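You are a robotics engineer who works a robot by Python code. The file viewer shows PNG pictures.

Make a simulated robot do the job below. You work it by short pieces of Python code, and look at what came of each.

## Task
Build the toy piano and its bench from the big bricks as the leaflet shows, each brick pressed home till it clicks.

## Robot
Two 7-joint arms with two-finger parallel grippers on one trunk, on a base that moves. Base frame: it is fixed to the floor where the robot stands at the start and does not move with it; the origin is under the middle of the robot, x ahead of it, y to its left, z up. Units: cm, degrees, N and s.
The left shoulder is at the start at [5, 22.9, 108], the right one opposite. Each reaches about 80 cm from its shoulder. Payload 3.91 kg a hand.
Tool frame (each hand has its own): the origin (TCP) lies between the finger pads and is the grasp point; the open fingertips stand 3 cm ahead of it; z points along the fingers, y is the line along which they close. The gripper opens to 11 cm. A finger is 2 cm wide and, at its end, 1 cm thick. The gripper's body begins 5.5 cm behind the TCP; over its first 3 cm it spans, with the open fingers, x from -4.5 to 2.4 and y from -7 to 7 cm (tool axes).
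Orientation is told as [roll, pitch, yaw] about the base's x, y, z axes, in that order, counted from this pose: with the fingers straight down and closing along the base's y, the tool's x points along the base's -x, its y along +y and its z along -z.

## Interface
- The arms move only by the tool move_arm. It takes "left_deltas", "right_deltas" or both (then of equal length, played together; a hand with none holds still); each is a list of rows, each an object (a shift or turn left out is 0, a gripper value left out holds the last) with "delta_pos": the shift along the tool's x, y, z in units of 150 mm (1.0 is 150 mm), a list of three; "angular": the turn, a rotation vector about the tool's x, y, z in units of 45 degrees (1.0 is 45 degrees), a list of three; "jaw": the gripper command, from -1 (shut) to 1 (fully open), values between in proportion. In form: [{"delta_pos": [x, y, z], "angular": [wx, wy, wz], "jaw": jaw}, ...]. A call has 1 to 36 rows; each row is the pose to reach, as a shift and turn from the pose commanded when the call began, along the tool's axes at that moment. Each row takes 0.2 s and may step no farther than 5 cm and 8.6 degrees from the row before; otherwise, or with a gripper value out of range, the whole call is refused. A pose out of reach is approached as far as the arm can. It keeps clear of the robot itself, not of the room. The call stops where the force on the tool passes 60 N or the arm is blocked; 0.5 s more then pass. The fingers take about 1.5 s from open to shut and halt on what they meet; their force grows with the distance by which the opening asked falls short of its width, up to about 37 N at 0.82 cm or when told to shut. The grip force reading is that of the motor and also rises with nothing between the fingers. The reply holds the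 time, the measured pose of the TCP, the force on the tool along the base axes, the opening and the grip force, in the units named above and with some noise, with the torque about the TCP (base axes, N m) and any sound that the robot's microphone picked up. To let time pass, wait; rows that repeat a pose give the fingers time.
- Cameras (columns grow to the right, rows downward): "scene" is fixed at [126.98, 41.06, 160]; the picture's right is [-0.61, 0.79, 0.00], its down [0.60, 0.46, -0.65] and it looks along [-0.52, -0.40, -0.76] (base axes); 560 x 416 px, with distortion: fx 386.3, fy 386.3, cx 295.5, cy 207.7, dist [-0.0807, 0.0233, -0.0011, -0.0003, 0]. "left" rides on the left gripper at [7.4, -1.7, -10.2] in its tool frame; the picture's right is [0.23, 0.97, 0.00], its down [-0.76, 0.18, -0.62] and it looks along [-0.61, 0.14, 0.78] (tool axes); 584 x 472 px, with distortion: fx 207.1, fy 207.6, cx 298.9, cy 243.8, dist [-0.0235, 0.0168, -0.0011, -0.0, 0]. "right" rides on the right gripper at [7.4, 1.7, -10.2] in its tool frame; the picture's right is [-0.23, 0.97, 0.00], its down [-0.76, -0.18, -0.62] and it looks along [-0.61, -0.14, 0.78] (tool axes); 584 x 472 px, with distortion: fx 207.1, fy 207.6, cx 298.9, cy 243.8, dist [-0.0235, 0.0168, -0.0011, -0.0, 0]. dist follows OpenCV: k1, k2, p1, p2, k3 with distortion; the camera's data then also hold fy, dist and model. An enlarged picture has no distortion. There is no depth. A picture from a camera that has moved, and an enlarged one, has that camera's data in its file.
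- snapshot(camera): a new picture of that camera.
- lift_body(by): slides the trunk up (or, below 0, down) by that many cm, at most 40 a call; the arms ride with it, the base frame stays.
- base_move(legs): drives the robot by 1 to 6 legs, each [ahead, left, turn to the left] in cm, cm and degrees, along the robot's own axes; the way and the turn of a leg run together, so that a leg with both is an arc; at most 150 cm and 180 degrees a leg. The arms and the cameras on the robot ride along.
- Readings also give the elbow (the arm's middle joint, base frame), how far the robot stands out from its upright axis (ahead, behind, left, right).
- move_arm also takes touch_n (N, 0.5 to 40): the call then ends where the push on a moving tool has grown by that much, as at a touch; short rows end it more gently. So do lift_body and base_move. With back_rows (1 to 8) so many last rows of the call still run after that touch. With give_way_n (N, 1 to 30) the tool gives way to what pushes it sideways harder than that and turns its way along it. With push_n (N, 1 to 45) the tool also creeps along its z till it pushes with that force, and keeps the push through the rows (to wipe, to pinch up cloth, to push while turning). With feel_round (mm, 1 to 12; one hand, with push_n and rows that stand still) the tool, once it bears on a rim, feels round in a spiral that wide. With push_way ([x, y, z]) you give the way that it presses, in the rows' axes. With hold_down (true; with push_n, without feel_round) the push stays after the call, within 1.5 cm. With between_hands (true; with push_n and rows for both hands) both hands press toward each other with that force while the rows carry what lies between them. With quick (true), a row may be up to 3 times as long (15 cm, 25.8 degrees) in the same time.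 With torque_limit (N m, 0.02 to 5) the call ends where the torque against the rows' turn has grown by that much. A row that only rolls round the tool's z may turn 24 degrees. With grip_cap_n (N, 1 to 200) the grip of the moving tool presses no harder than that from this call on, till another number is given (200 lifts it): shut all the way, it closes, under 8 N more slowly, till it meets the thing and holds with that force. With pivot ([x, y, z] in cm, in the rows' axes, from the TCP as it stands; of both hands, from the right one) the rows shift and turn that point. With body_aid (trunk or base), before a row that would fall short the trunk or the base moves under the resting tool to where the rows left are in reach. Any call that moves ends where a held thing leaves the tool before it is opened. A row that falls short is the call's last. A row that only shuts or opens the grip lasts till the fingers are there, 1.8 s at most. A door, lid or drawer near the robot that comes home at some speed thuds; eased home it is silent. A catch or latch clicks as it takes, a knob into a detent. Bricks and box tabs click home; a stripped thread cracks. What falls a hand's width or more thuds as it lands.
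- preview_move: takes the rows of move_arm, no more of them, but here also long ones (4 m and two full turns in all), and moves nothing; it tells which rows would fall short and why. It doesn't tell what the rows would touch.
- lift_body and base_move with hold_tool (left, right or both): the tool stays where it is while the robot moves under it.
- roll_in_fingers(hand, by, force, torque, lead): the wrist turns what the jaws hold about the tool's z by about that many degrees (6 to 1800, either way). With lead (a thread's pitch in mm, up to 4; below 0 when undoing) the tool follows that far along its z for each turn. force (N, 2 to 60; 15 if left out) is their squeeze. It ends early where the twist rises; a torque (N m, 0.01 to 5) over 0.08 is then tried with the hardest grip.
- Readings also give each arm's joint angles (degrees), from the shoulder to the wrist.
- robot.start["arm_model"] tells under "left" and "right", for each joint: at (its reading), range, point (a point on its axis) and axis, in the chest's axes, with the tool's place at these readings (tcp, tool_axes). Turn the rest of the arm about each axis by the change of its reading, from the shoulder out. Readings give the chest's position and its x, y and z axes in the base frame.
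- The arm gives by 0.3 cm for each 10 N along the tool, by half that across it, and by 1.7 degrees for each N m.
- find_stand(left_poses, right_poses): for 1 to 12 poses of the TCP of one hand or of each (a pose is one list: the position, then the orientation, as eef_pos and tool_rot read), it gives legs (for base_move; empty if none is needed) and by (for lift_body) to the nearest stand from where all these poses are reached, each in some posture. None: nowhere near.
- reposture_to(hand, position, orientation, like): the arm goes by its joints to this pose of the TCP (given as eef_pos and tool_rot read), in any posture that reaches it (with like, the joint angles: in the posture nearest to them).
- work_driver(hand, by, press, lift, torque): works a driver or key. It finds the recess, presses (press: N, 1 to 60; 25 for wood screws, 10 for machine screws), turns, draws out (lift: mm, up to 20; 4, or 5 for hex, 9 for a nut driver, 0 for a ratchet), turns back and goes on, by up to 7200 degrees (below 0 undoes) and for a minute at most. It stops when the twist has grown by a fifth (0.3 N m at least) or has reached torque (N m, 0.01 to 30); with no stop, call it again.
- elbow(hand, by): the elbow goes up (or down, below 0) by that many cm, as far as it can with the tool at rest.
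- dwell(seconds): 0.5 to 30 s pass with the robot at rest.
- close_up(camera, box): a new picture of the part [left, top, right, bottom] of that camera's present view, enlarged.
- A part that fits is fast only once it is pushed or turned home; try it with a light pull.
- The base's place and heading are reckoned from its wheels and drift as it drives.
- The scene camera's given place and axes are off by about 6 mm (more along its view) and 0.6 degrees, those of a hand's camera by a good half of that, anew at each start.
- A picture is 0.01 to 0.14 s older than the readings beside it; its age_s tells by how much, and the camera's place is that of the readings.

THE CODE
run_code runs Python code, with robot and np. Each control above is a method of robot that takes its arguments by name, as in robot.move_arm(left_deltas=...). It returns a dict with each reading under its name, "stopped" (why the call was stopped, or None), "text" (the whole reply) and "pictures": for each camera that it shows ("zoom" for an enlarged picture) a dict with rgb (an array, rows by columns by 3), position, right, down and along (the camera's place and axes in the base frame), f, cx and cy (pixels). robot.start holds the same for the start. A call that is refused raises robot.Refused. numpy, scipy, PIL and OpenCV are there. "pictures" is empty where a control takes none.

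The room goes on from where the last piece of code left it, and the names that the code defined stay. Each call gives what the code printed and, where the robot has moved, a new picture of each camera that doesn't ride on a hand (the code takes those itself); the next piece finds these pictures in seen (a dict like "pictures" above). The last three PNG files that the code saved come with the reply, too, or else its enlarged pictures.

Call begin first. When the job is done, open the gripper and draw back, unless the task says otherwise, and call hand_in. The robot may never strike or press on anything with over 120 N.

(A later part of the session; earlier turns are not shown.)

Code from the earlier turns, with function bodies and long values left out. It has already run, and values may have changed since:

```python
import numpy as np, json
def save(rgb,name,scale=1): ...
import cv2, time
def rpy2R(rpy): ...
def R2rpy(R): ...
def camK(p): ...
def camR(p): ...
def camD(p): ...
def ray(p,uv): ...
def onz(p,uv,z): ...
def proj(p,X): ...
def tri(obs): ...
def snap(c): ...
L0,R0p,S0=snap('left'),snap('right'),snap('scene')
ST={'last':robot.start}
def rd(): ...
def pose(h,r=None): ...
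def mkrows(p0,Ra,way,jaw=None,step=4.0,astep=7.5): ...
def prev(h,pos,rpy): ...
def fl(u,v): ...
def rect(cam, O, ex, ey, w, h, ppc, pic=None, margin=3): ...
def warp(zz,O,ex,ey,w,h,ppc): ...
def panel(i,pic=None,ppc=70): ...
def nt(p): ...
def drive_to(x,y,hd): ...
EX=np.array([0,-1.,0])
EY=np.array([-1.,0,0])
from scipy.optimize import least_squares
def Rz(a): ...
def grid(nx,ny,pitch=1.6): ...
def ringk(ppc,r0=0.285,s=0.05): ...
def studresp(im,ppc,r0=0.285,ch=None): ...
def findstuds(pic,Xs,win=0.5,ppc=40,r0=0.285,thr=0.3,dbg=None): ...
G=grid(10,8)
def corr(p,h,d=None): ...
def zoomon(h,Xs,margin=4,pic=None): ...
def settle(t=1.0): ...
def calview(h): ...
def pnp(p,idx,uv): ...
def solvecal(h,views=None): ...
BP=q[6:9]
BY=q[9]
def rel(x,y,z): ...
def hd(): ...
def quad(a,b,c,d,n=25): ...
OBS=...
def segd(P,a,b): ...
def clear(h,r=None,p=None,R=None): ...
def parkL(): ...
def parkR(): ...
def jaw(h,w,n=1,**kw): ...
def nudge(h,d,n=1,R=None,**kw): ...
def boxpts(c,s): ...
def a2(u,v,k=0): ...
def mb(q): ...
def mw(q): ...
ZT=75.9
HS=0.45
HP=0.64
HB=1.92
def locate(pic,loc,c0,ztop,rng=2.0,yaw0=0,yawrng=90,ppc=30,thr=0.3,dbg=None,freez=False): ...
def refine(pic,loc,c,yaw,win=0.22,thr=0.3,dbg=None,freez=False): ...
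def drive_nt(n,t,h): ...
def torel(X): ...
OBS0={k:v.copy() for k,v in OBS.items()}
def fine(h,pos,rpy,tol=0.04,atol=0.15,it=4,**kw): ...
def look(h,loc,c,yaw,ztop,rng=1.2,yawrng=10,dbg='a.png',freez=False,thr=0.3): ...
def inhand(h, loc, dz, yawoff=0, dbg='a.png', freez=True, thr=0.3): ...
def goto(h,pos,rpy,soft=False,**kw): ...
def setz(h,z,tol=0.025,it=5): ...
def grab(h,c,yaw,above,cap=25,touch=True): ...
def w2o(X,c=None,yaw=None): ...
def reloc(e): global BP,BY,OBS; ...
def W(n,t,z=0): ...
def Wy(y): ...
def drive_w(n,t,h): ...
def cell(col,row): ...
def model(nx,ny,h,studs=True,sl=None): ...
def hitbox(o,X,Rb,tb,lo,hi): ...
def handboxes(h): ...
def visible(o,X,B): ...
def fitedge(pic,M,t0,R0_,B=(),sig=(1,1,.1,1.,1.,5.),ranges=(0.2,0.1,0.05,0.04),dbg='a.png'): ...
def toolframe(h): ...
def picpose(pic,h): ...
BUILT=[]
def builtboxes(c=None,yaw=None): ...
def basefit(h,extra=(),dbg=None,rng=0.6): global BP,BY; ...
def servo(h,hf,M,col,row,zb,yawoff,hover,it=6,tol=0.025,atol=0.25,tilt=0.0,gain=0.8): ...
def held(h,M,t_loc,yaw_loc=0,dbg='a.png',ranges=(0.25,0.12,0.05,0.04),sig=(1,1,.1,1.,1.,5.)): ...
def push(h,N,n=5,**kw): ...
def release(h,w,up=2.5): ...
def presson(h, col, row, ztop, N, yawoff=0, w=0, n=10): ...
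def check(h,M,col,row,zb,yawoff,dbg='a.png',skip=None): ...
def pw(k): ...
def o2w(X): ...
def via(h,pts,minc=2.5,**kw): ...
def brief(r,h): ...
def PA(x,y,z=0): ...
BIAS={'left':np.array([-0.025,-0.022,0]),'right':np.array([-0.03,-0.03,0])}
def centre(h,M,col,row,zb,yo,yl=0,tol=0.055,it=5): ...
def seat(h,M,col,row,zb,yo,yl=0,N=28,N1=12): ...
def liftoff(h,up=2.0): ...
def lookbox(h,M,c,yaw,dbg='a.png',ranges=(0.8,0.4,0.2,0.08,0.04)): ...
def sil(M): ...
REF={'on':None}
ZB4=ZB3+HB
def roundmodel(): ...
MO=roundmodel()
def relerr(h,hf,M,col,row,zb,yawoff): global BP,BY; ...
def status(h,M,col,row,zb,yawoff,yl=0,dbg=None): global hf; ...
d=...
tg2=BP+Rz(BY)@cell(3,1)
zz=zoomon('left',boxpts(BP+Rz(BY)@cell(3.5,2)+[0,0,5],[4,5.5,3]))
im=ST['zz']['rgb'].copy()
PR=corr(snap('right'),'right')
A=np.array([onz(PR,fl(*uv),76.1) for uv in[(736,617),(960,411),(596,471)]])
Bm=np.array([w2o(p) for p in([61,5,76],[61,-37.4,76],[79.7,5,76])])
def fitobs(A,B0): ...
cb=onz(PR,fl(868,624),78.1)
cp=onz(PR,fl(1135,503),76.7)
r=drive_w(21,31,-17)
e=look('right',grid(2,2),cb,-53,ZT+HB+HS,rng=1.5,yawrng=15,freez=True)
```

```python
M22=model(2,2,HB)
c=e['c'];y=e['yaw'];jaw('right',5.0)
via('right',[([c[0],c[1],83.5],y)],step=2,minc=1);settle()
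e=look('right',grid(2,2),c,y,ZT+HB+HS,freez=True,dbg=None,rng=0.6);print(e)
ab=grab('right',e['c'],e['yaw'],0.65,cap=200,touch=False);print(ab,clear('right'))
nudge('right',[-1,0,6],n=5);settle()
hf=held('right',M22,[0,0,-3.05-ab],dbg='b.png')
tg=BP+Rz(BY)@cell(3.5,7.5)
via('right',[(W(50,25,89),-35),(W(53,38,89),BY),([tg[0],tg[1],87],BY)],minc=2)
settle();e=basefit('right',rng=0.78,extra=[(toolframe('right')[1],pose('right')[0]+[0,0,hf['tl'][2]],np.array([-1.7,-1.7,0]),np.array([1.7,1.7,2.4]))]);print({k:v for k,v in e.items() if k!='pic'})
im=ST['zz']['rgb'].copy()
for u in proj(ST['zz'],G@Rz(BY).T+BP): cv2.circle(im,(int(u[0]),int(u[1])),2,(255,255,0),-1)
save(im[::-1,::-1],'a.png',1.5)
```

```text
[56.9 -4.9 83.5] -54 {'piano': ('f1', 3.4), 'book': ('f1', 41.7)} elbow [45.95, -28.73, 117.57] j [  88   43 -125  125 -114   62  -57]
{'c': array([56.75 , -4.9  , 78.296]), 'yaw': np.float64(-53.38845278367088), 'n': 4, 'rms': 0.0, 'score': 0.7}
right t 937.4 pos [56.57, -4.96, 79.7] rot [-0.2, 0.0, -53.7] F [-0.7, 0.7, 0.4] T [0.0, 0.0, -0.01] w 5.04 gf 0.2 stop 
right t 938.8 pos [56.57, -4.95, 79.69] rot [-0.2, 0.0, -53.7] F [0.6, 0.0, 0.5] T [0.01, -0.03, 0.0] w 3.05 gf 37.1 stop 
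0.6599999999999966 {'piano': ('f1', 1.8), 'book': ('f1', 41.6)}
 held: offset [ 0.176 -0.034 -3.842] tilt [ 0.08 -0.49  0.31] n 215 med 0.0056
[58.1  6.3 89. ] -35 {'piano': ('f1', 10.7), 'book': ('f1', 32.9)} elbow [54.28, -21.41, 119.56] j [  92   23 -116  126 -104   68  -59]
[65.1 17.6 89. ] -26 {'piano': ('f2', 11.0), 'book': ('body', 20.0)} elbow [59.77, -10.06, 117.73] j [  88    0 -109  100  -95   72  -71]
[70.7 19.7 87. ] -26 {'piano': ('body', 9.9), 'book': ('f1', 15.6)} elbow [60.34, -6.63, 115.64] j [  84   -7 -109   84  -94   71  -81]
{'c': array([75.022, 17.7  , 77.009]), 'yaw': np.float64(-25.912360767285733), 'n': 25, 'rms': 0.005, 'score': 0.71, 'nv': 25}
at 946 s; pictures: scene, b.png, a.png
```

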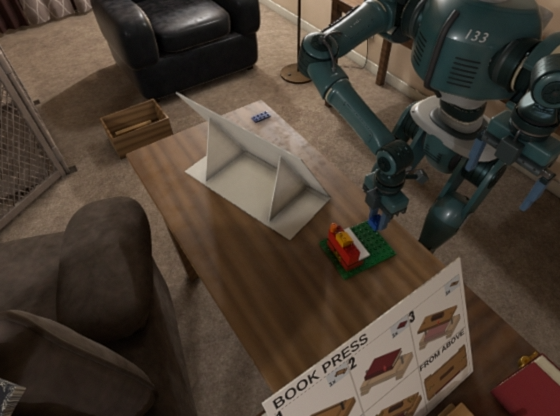

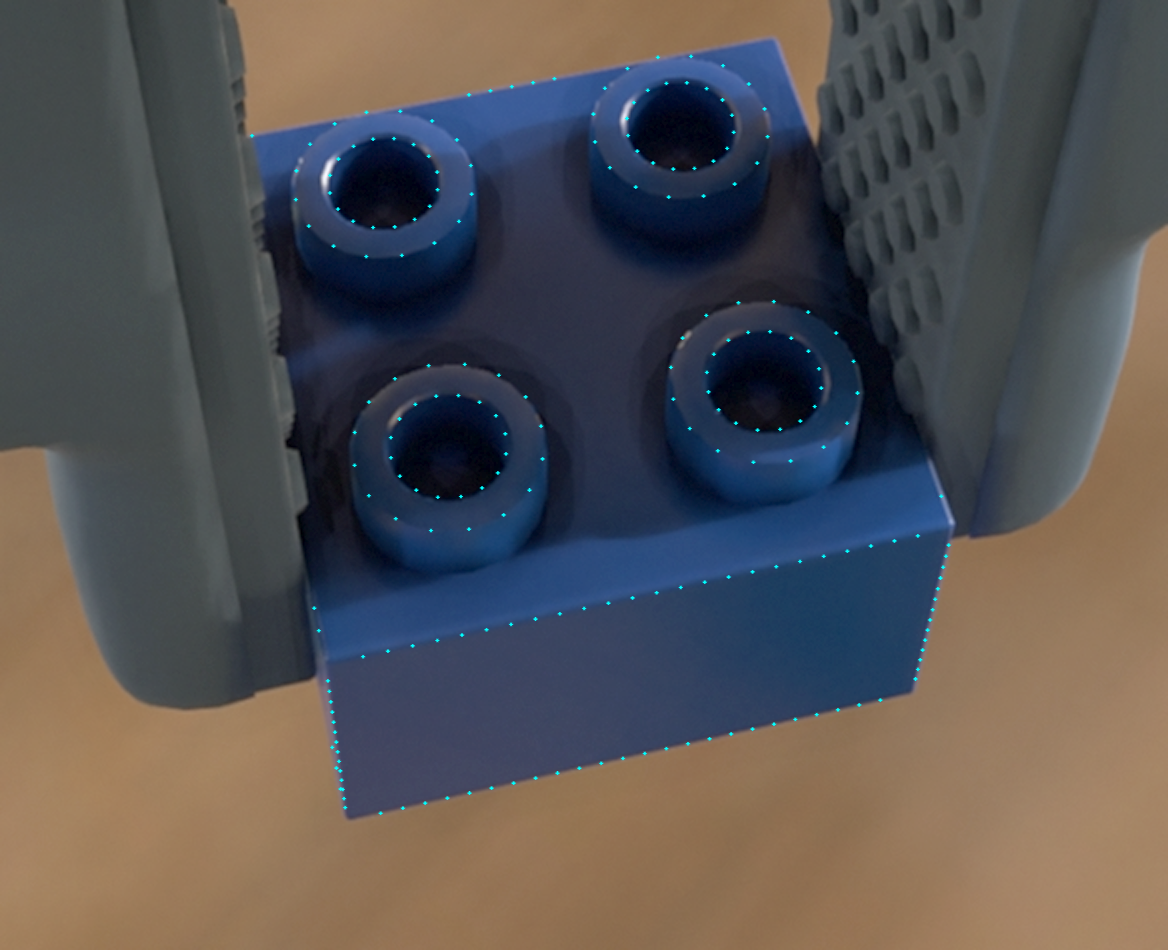

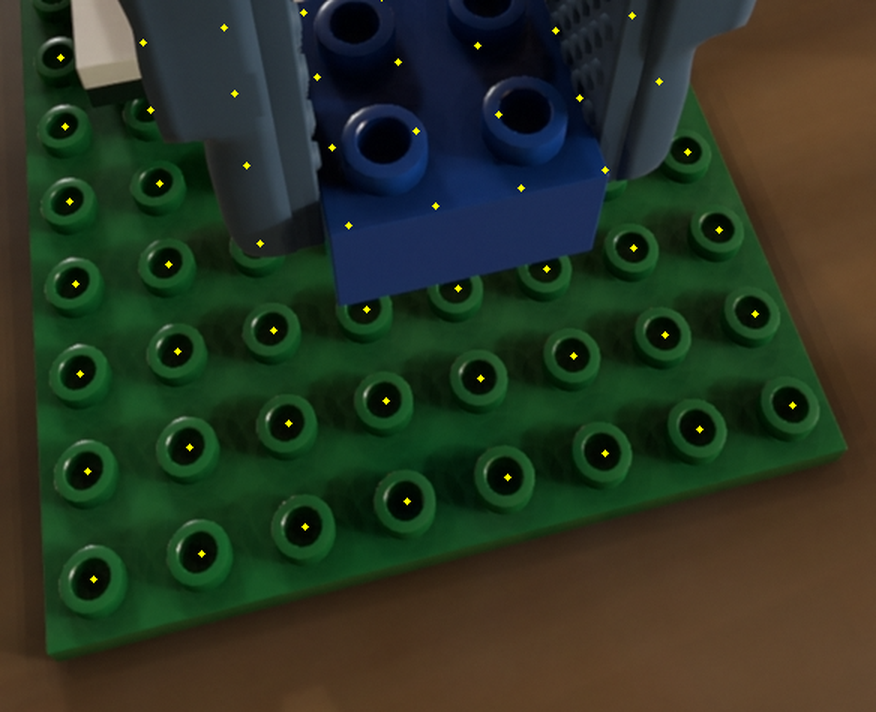

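```python
BIAS['right']=np.array([-0.015,-0.02,0])
hf=held('right',M22,hf['tl'],dbg=None)
print(servo('right',hf,M22,3.5,7.5,0,0,hover=2.0,tol=0.15,atol=0.6,gain=0.7,it=1))
print(servo('right',hf,M22,3.5,7.5,0,0,hover=HS+0.2,tol=0.08,atol=0.5,gain=0.6));print(clear('right'))
r=nudge('right',[0,0,-0.7],n=10,touch_n=3);brief(r,'right')
d,_,_=status('right',M22,3.5,7.5,0,0,dbg='a.png')
if d[2]>-0.54: seat('right',M22,3.5,7.5,0,0,N=24,N1=8)
```

```text
held: offset [ 0.163 -0.049 -3.85 ] tilt [-0.13 -0.31  0.37] n 215 med 0.0039
  to go (plate axes) [ 0.067  0.212 -6.523] turn [ 0.1   0.48 -0.21] | studs 25 / 25 rms 0.005 base [75.02 17.69 77.01] -25.91
  to go (plate axes) [-0.059  0.013 -1.965] turn [ 0.1   0.42 -0.24] | studs 20 / 20 rms 0.012 base [75.04 17.66 77.01] -25.97
True
  to go (plate axes) [-0.074  0.021 -1.966] turn [ 0.11  0.43 -0.23] | studs 20 / 20 rms 0.012 base [75.04 17.66 77.02] -25.98
  to go (plate axes) [-0.055  0.06  -0.654] turn [ 0.15  0.39 -0.22] | studs 16 / 16 rms 0.01 base [74.98 17.66 77.13] -25.98
  to go (plate axes) [ 0.015  0.004 -0.666] turn [-0.18  0.44  0.09] | studs 18 / 18 rms 0.012 base [75.02 17.73 77.09] -25.93
True
{'piano': ('body', 9.3), 'book': ('f1', 13.1)}
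right t 955.1 pos [70.59, 19.91, 80.77] rot [0.3, -0.2, -26.4] F [0.1, -0.4, 0.0] T [-0.02, 0.0, -0.03] w 3.05 gf 36.8 stop stopped in row 7 (right hand): the force on the tool changed by as muc
 held: offset [ 0.151 -0.029 -3.823] tilt [ 0.2  -0.39  0.32] n 213 med 0.0048
  to go (plate axes) [ 0.04  -0.085 -0.366] turn [-0.55  0.55  0.06] | studs 16 / 16 rms 0.013 base [75.03 17.64 77.08] -26.07
 held: offset [ 0.15  -0.029 -3.819] tilt [ 0.19 -0.41  0.32] n 213 med 0.0048
  to go (plate axes) [ 0.039 -0.085 -0.378] turn [-0.54  0.58  0.05] | studs 18 / 18 rms 0.013 base [75.04 17.64 77.08] -26.07
 held: offset [ 0.148 -0.032 -3.809] tilt [ 0.08 -0.37  0.26] n 235 med 0.0047
  to go (plate axes) [-0.009  0.052 -0.388] turn [-0.34  0.59  0.15] | studs 18 / 18 rms 0.011 base [74.93 17.64 76.99] -26.09
 held: offset [ 0.147 -0.028 -3.814] tilt [ 0.18 -0.4   0.31] n 213 med 0.0053
  to go (plate axes) [-0.047 -0.042 -0.381] turn [-0.56  0.6   0.04] | studs 18 / 18 rms 0.012 base [75.05 17.72 77.04] -26.11
right t 959.5 pos [70.63, 19.9, 80.66] rot [0.3, -0.3, -26.4] F [-0.9, -1.1, 6.9] T [-0.07, 0.01, 0.0] w 3.05 gf 37.0 stop 
 held: offset [ 0.149 -0.03  -3.814] tilt [ 0.15 -0.41  0.29] n 212 med 0.0052
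  to go (plate axes) [-0.068 -0.027 -0.236] turn [-0.48  0.73  0.  ] | studs 16 / 16 rms 0.013 base [75.1  17.66 77.1 ] -26.22
right t 962.2 pos [70.68, 19.97, 80.43] rot [0.0, -0.1, -26.4] F [-1.9, -4.0, 23.8] T [-0.22, 0.26, 0.0] w 3.05 gf 36.8 stop 
   >> ['heard: click']
 held: offset [ 0.149 -0.022 -3.803] tilt [ 0.23 -0.48  0.37] n 219 med 0.0052
  to go (plate axes) [-0.065 -0.041  0.032] turn [-0.22  0.6  -0.07] | studs 18 / 18 rms 0.012 base [74.93 17.74 77.03] -26.02
click
at 963 s; pictures: scene, a.png
```

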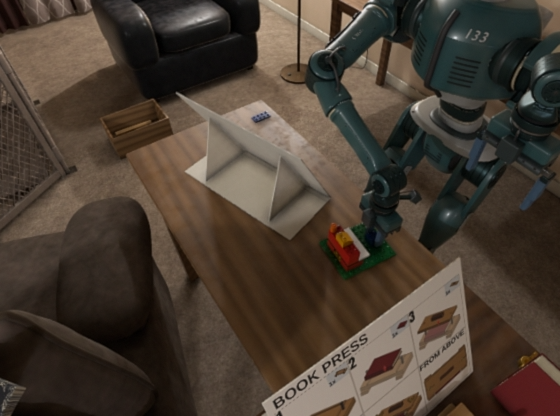

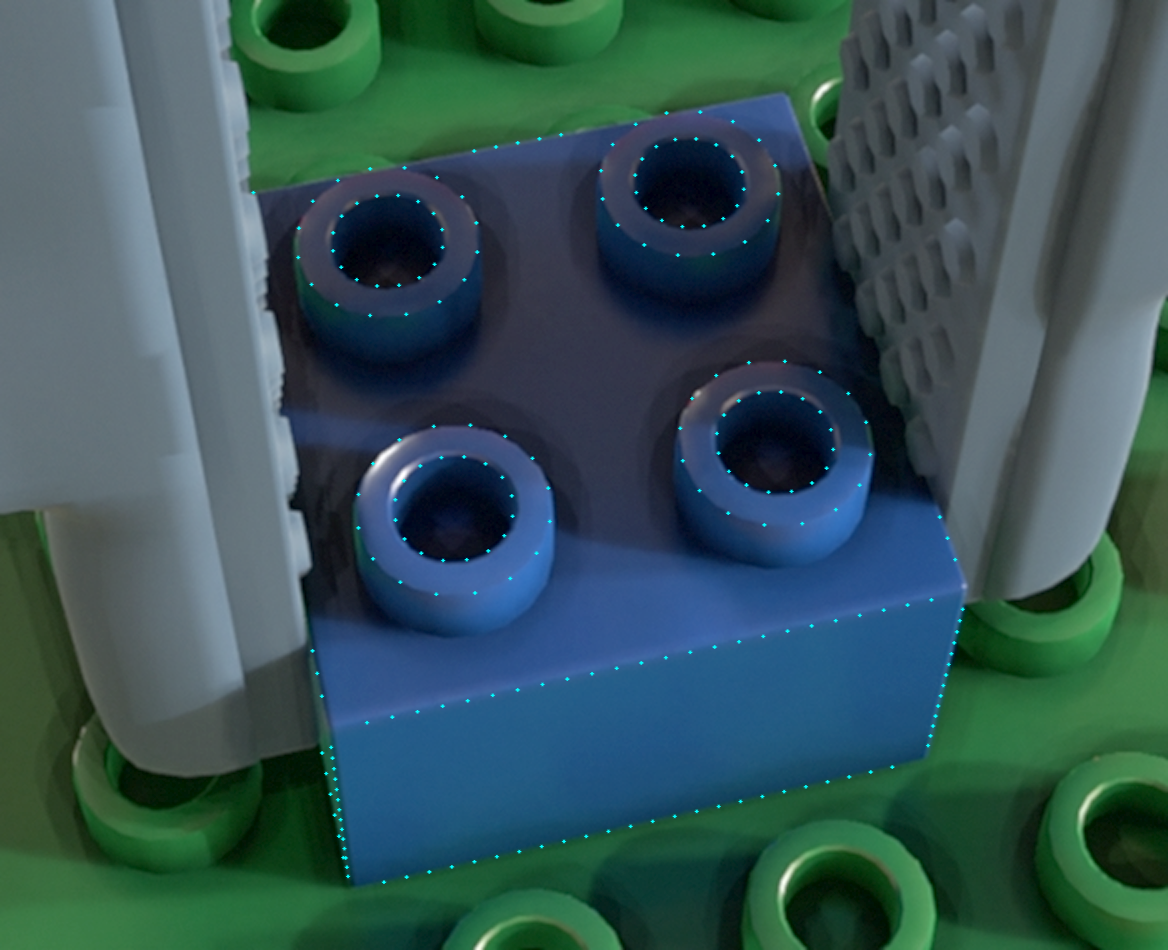

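```python
release('right',5,up=4)
BUILT.append(('bench',3,4,7,8,0,HB,True))
jaw('right',8.5)
via('right',[(W(52,38,92),BY),(W(48,15,94),-50),(W(49,-8,94),-90),([cp[0],cp[1],88],-109)],minc=2)
settle();e=look('right',grid(4,2),cp,-19,ZT+HP+HS,rng=1.5,yawrng=12,freez=True,dbg='b.png');print(e)
c=e['c'];y=e['yaw']
via('right',[([c[0],c[1],82.5],y-90)],step=2,minc=2);settle()
e=look('right',grid(4,2),c,y,ZT+HP+HS,freez=True,dbg=None,rng=0.6);print(e)
ab=grab('right',e['c'],e['yaw']-90,0.1,cap=200,touch=True);print(ab,clear('right'))
nudge('right',[0,0,5],n=5);settle()
M24=model(2,4,HP)
hf=held('right',M24,[0,0,-3.05-ab],dbg='a.png')
```

```text
right t 964.2 pos [70.66, 19.98, 80.46] rot [0.0, -0.1, -26.4] F [-0.3, 0.0, -0.3] T [0.01, -0.01, -0.02] w 5.05 gf 0.1 stop 
right t 965.5 pos [70.62, 19.83, 83.89] rot [0.4, 0.1, -26.3] F [0.1, -0.2, 0.0] T [0.01, -0.01, 0.0] w 5.05 gf 0.1 stop 
[64.1 18.1 92. ] -26 {'piano': ('f2', 12.9), 'book': ('body', 19.8)} elbow [59.9, -10.6, 119.27] j [  90    0 -106  104  -94   74  -68]
[52.8 -2.4 94. ] -50 {'piano': ('f1', 12.6), 'book': ('body', 43.3)} elbow [43.83, -29.54, 121.72] j [  99   47 -116  142 -102   74  -54]
[ 46.3 -24.4  94. ] -90 {'piano': ('f1', 15.6), 'book': ('cam', 62.7)} elbow [17.36, -30.08, 117.62] j [ 103   99 -116  132 -100   81  -75]
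[ 46.5 -38.2  88. ] -109 {'piano': ('f1', 12.6), 'book': ('upper', 62.9)} elbow [19.36, -31.38, 118.02] j [  96   94 -118  102  -95   69  -82]
{'c': array([ 45.903, -38.427,  77.047]), 'yaw': np.float64(-18.262735456575456), 'n': 8, 'rms': 0.002, 'score': 0.77}
[ 45.9 -38.4  82.5] -108 {'piano': ('f1', 10.2), 'book': ('upper', 62.9)} elbow [21.9, -31.93, 118.01] j [  90   89 -123   97  -94   57  -82]
{'c': array([ 45.978, -38.345,  77.025]), 'yaw': np.float64(-18.379422854460984), 'n': 8, 'rms': 0.002, 'score': 0.78}
touch at 78.89 F [0.5, -0.7, -0.1] stopped True
right t 987.3 pos [46.16, -38.28, 79.07] rot [0.0, 0.0, -108.2] F [1.1, 1.0, 7.9] T [0.08, 0.06, 0.04] w 8.52 gf 0.0 stop 
right t 989.1 pos [46.12, -38.28, 79.07] rot [0.0, 0.0, -108.4] F [-1.6, -0.2, 8.5] T [0.03, 0.06, 0.03] w 6.26 gf 36.7 stop 
0.1799999999999926 {'piano': ('f1', 9.2), 'book': ('upper', 63.0)}
 held: offset [-0.1   -0.044 -3.124] tilt [-0.24 -0.53  0.03] n 387 med 0.0083
at 991 s; pictures: scene, b.png, a.png
```

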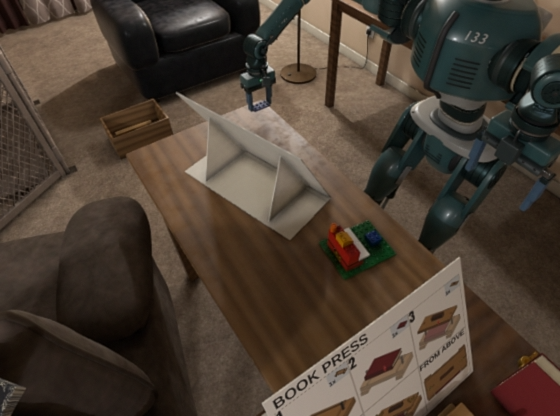

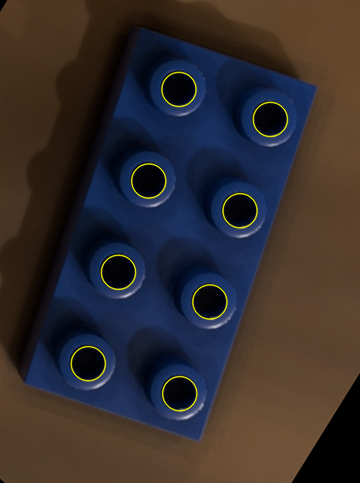

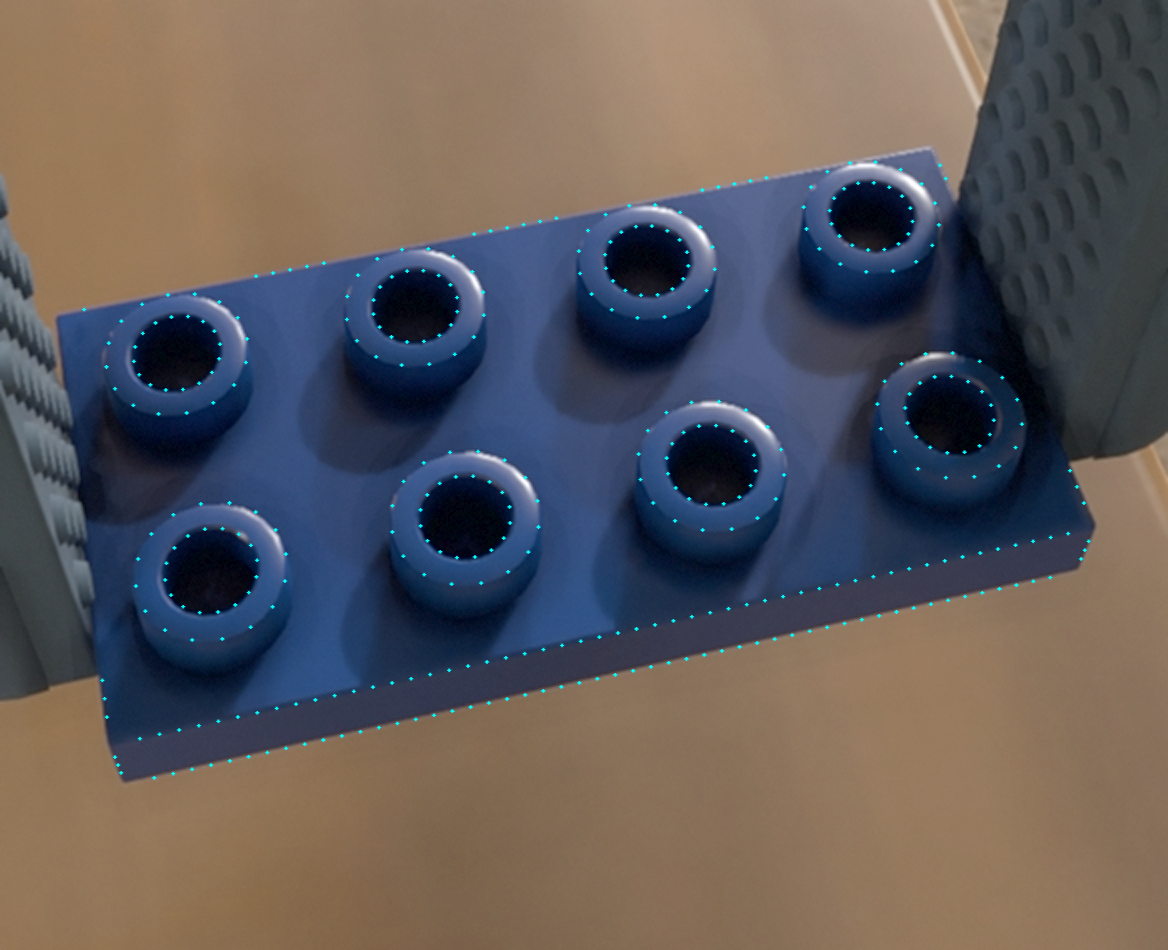

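```python
BIAS['right']=np.array([-0.04,-0.03,0])
tg=BP+Rz(BY)@cell(3.5,7.5)
via('right',[(W(51,-10,91),-90),(W(50,15,91),-45),(W(53,38,89),BY),([tg[0],tg[1],86],BY)],minc=2)
settle();hf=held('right',M24,hf['tl'],dbg=None)
print(servo('right',hf,M24,3.5,7.5,HB,0,hover=2.0,tol=0.15,atol=0.6,gain=0.7,it=1))
print(servo('right',hf,M24,3.5,7.5,HB,0,hover=HS+0.2,tol=0.08,atol=0.5,gain=0.6));print(clear('right'))
r=nudge('right',[0,0,-0.7],n=10,touch_n=3);brief(r,'right')
d,_,_=status('right',M24,3.5,7.5,HB,0,dbg='a.png')
if d[2]>-0.54: seat('right',M24,3.5,7.5,HB,0,N=22,N1=8)
```

```text
[ 47.5 -27.   91. ] -90 {'piano': ('f1', 13.2), 'book': ('upper', 63.1)} elbow [19.13, -30.99, 118.32] j [  91   95 -110  125 -101   75  -78]
[54.7 -3.  91. ] -45 {'piano': ('f1', 10.0), 'book': ('f1', 42.6)} elbow [43.71, -29.84, 117.93] j [  90   48 -111  137 -106   76  -63]
[65.1 17.7 89. ] -26 {'piano': ('f2', 11.0), 'book': ('body', 20.2)} elbow [59.57, -10.87, 114.9] j [  84    1 -104  101  -98   77  -71]
[70.6 19.8 86. ] -26 {'piano': ('body', 9.8), 'book': ('f1', 14.9)} elbow [60.09, -7.22, 113.04] j [  81   -6 -105   84  -98   75  -82]
 held: offset [-0.122 -0.036 -3.088] tilt [ 0.   -0.65  0.2 ] n 382 med 0.0052
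  to go (plate axes) [ 0.123  0.06  -4.425] turn [-0.08  0.74 -0.43] | studs 15 / 15 rms 0.013 base [75.06 17.68 76.99] -26.18
  to go (plate axes) [-0.086 -0.025 -1.981] turn [-0.03  0.72  0.03] | studs 15 / 15 rms 0.015 base [75.06 17.7  77.07] -26.19
True
  to go (plate axes) [-0.102 -0.02  -1.983] turn [-0.03  0.73  0.05] | studs 15 / 15 rms 0.015 base [75.06 17.7  77.07] -26.18
  to go (plate axes) [ 0.077  0.069 -0.645] turn [-0.07  0.69  0.02] | studs 16 / 16 rms 0.01 base [75.07 17.79 77.01] -26.04
  to go (plate axes) [ 0.028 -0.019 -0.646] turn [-0.29  0.24  0.03] | studs 16 / 16 rms 0.01 base [75.11 17.7  76.97] -26.17
True
{'piano': ('fore', 9.0), 'book': ('f1', 13.3)}
right t 1007.0 pos [70.94, 19.74, 81.89] rot [0.2, 0.3, -26.3] F [-0.7, -0.6, 0.5] T [0.01, -0.02, 0.01] w 6.26 gf 36.9 stop stopped in row 8 (right hand): the force on the tool changed by as muc
 held: offset [-0.127 -0.035 -3.085] tilt [-0.01 -0.72  0.2 ] n 385 med 0.0054
  to go (plate axes) [-0.055 -0.036 -0.308] turn [-0.31  0.37 -0.01] | studs 16 / 16 rms 0.009 base [75.08 17.8  77.02] -26.12
 held: offset [-0.127 -0.035 -3.084] tilt [-0.03 -0.7   0.19] n 383 med 0.0056
  to go (plate axes) [-0.056 -0.032 -0.303] turn [-0.29  0.35 -0.01] | studs 17 / 17 rms 0.013 base [75.08 17.8  77.03] -26.12
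right t 1009.3 pos [70.94, 19.75, 81.85] rot [0.3, 0.3, -26.2] F [-2.1, -0.9, 7.9] T [-0.05, 0.01, 0.03] w 6.26 gf 37.3 stop 
 held: offset [-0.129 -0.035 -3.082] tilt [-0.02 -0.71  0.2 ] n 384 med 0.0055
  to go (plate axes) [-0.054 -0.037 -0.276] turn [-0.31  0.38  0.  ] | studs 16 / 16 rms 0.009 base [75.09 17.81 77.02] -26.12
right t 1012.0 pos [70.88, 19.85, 81.59] rot [0.1, 0.2, -26.4] F [-3.8, -3.0, 22.7] T [-0.19, 0.13, -0.01] w 6.26 gf 36.9 stop 
   >> ['heard: click']
 held: offset [-0.155 -0.032 -3.061] tilt [ 0.07 -0.16  0.21] n 384 med 0.0045
  to go (plate axes) [-0.029 -0.048 -0.004] turn [-0.15 -0.01  0.04] | studs 21 / 21 rms 0.009 base [75.03 17.78 77.  ] -26.14
click
at 1013 s; pictures: scene, a.png
```

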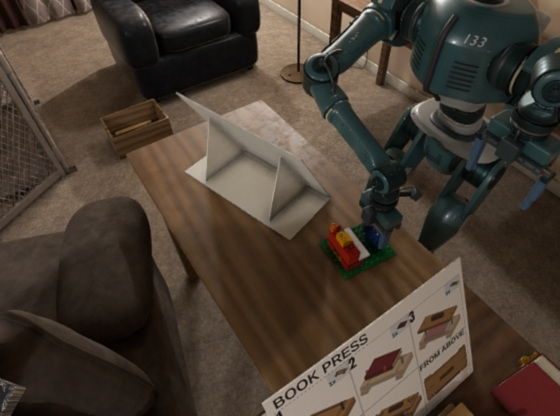

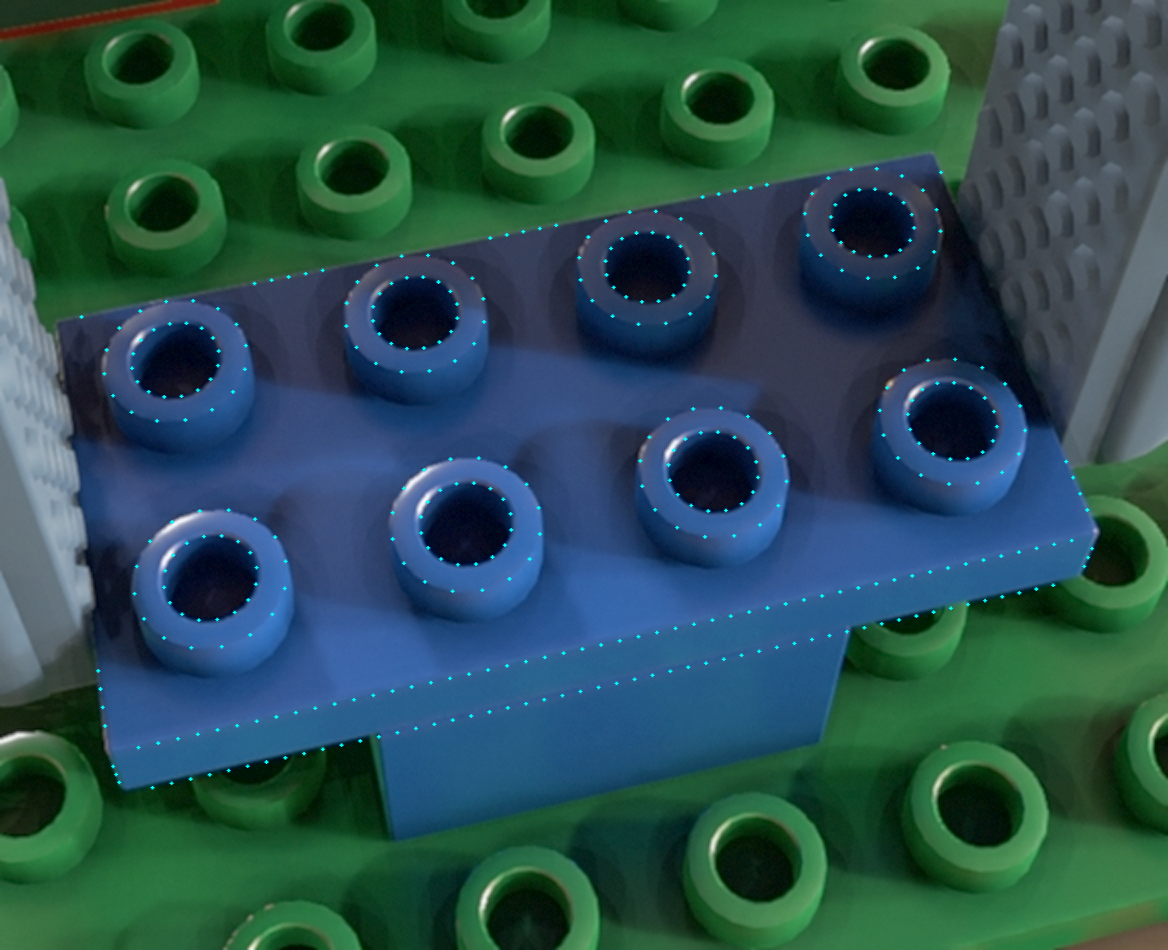

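```python
release('right',9,up=4)
BUILT.append(('seat',2,5,7,8,HB,HP,True));jaw('right',11)
def modelpts(): return boxpts([0,0,4.2],[8,6.4,5])@Rz(BY).T+BP
via('right',[(W(56,40,92),BY)])
r=goto('right',W(56,41,90),[0,-32,BY],step=2);print(clear('right'));settle()
zz=zoomon('right',modelpts());save(zz['rgb'][::-1,::-1],'a.png',2)
r=goto('right',W(58,41,96),[0,0,BY],step=2,quiet=True)
r=goto('right',W(68,41,108),[0,0,BY],step=2,quiet=True);print(clear('right'));settle()
zz=zoomon('right',modelpts());save(warp(zz,BP+Rz(BY)@[11,9,1.5],Rz(BY)@EX,Rz(BY)@EY,18,22,40),'b.png')
zs=robot.close_up(camera='scene',box=[310,210,405,285])['pictures']['zoom'];save(zs['rgb'],'c.png',2)
```

```text
right t 1014.2 pos [70.9, 19.84, 81.64] rot [0.1, 0.1, -26.4] F [0.1, 0.9, -0.7] T [0.0, 0.01, 0.04] w 8.96 gf 0.1 stop 
right t 1015.5 pos [71.0, 19.83, 85.18] rot [0.1, 0.2, -26.4] F [-0.9, -0.2, 0.0] T [-0.03, -0.01, 0.02] w 8.96 gf 0.0 stop 
[68.7 18.7 92. ] -26 {'piano': ('body', 10.9), 'book': ('body', 16.7)} elbow [59.8, -9.97, 116.26] j [  87   -1 -100   94  -94   80  -77]
right t 1018.6 pos [68.99, 19.87, 90.08] rot [0.3, -32.0, -26.2] F [-0.8, -0.3, 0.0] T [0.0, -0.05, 0.0] w 10.96 gf 0.1 stop 
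{'piano': ('f2', 11.2), 'book': ('body', 17.4)}
{'piano': ('f2', 8.1), 'book': ('f1', 16.3)}
at 1024 s; pictures: scene, a.png, b.png, c.png
```

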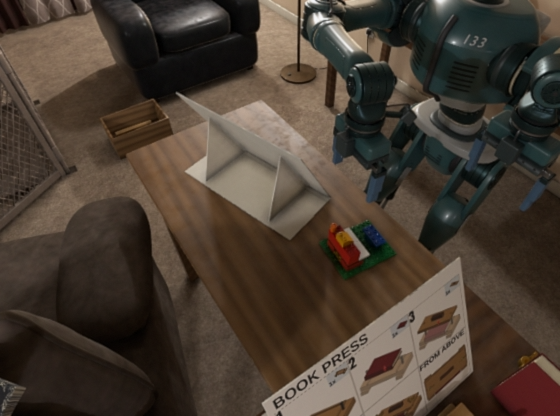

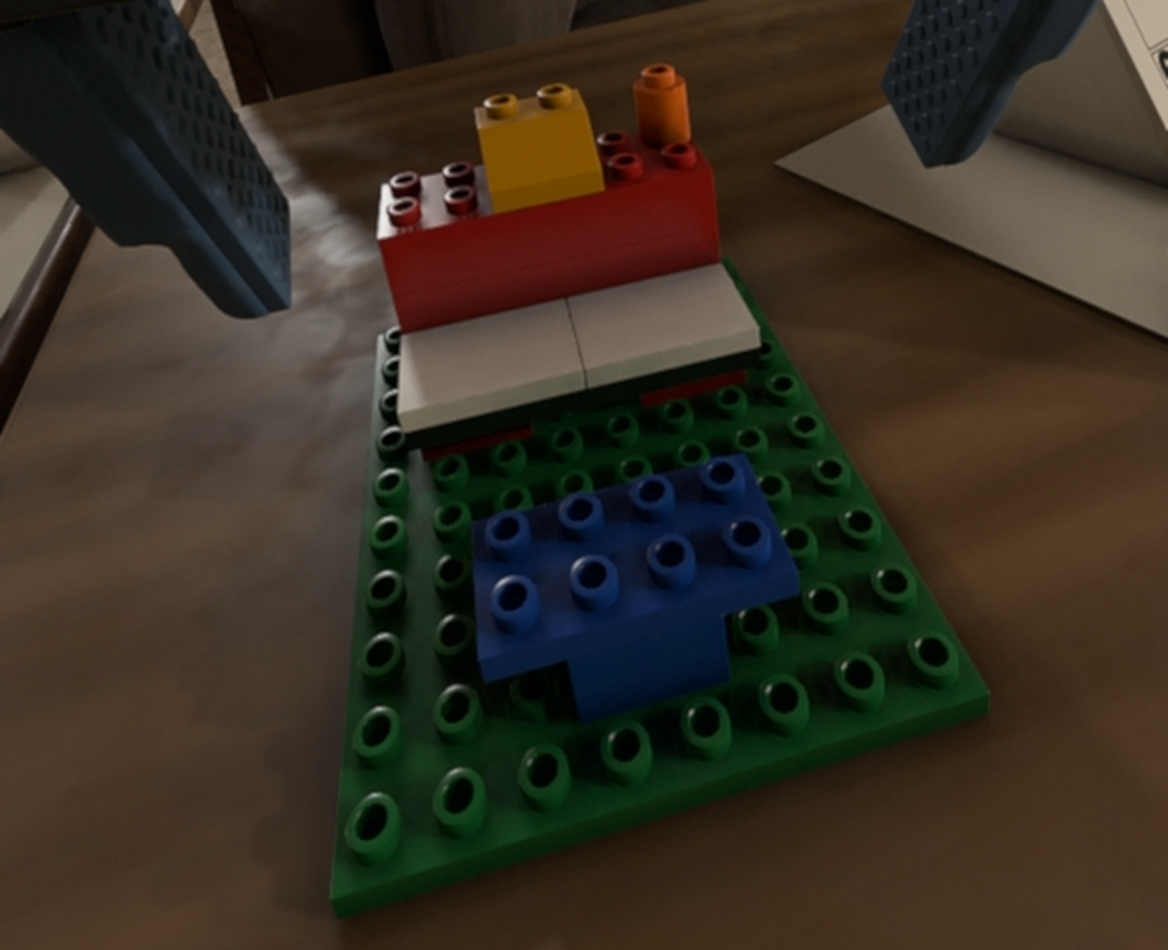

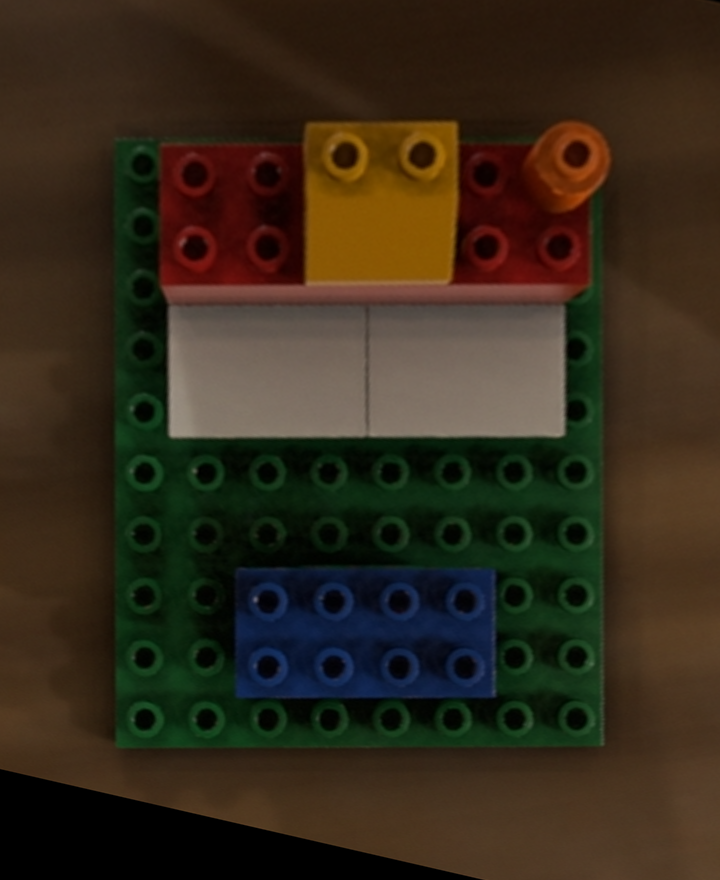

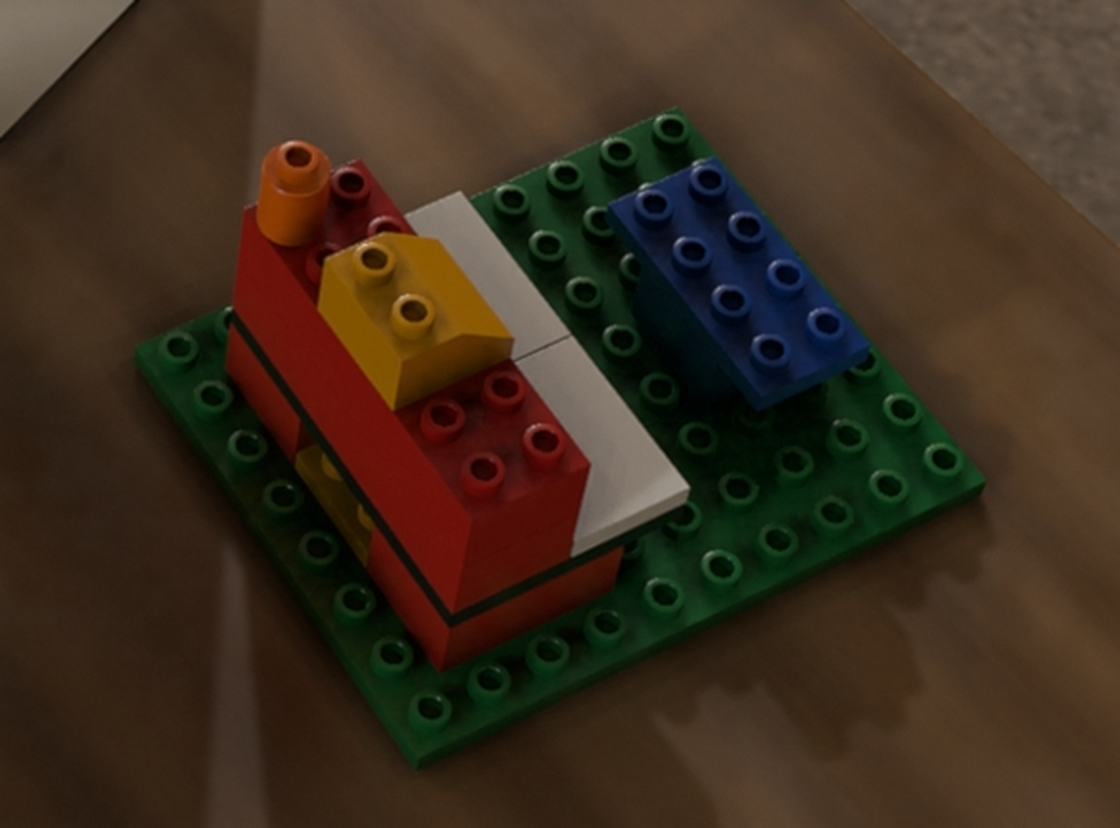

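```python
via('right',[(W(58,36,112),BY)]);parkR()
r=drive_w(12,31,-17);r=settle(2);brief(r,'left');brief(r,'right')
S1=snap('scene')
d=np.abs(S1['rgb'].astype(int)-S0['rgb'].astype(int)).max(2)
save(np.hstack([S0['rgb'],S1['rgb'],np.dstack([np.clip(d*3,0,255)]*3)]),'a.png')
zs=robot.close_up(camera='scene',box=[310,210,405,285])['pictures']['zoom'];save(zs['rgb'],'c.png',1.5)
```

```text
[ 69.2  14.3 112. ] -26 {'piano': ('f2', 15.2), 'book': ('f1', 22.8)} elbow [57.65, -13.03, 126.44] j [105   6 -82  95 -75  98 -82]
base [24.39, 24.23, -18.9] None t 1029.4 out [34.7, 29.5, 59.1, 59.0]
left t 1031.4 pos [62.01, 43.26, 113.03] rot [0.1, -0.1, -19.2] F [0.4, 0.3, 0.1] T [0.01, 0.03, -0.02] w 10.99 gf 0.1 stop 
right t 1031.4 pos [42.63, -13.51, 113.1] rot [-0.3, 0.1, -19.4] F [0.3, -0.5, -0.3] T [-0.02, 0.0, 0.01] w 10.96 gf 0.0 stop
at 1031 s; pictures: scene, a.png, c.png
```

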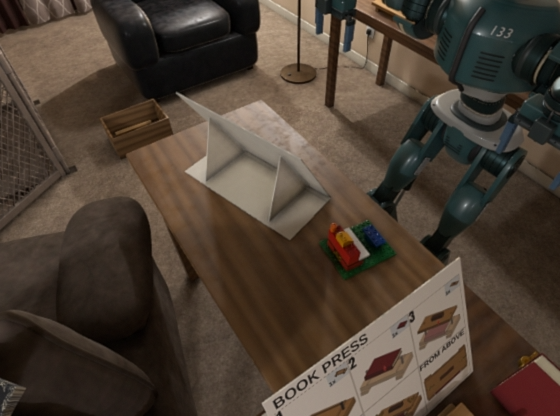

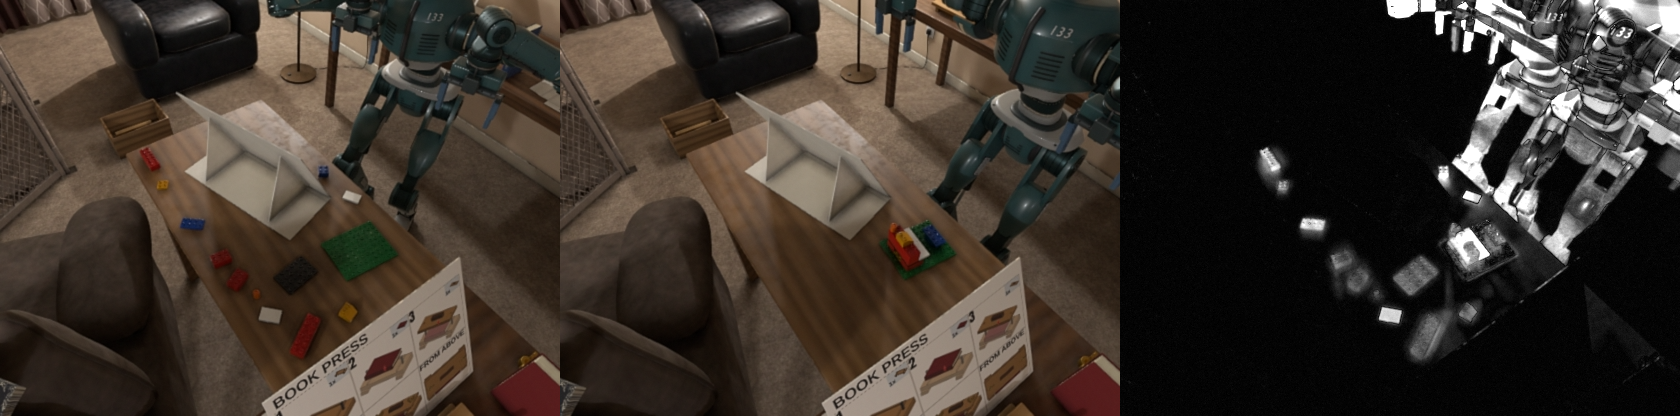

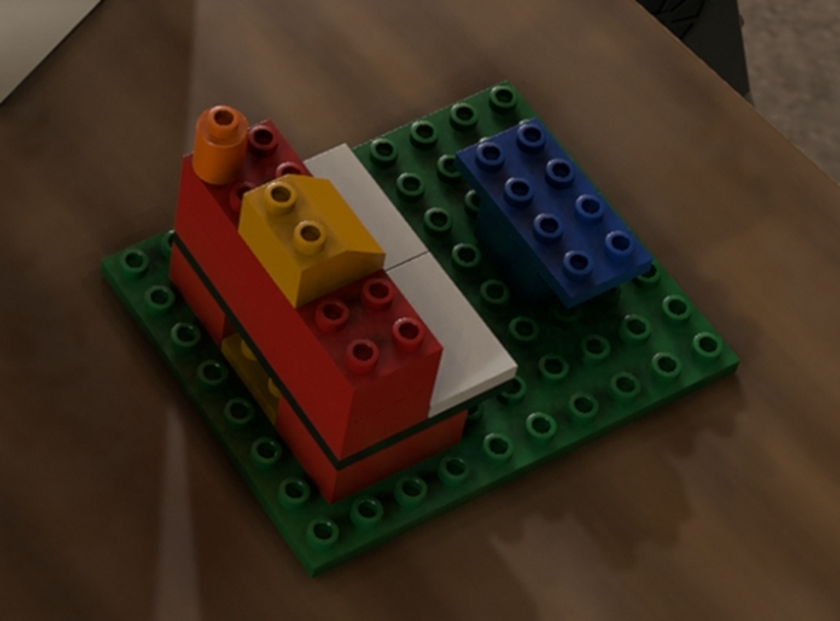

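Request:
hand_in()

```text
Handed in.
```

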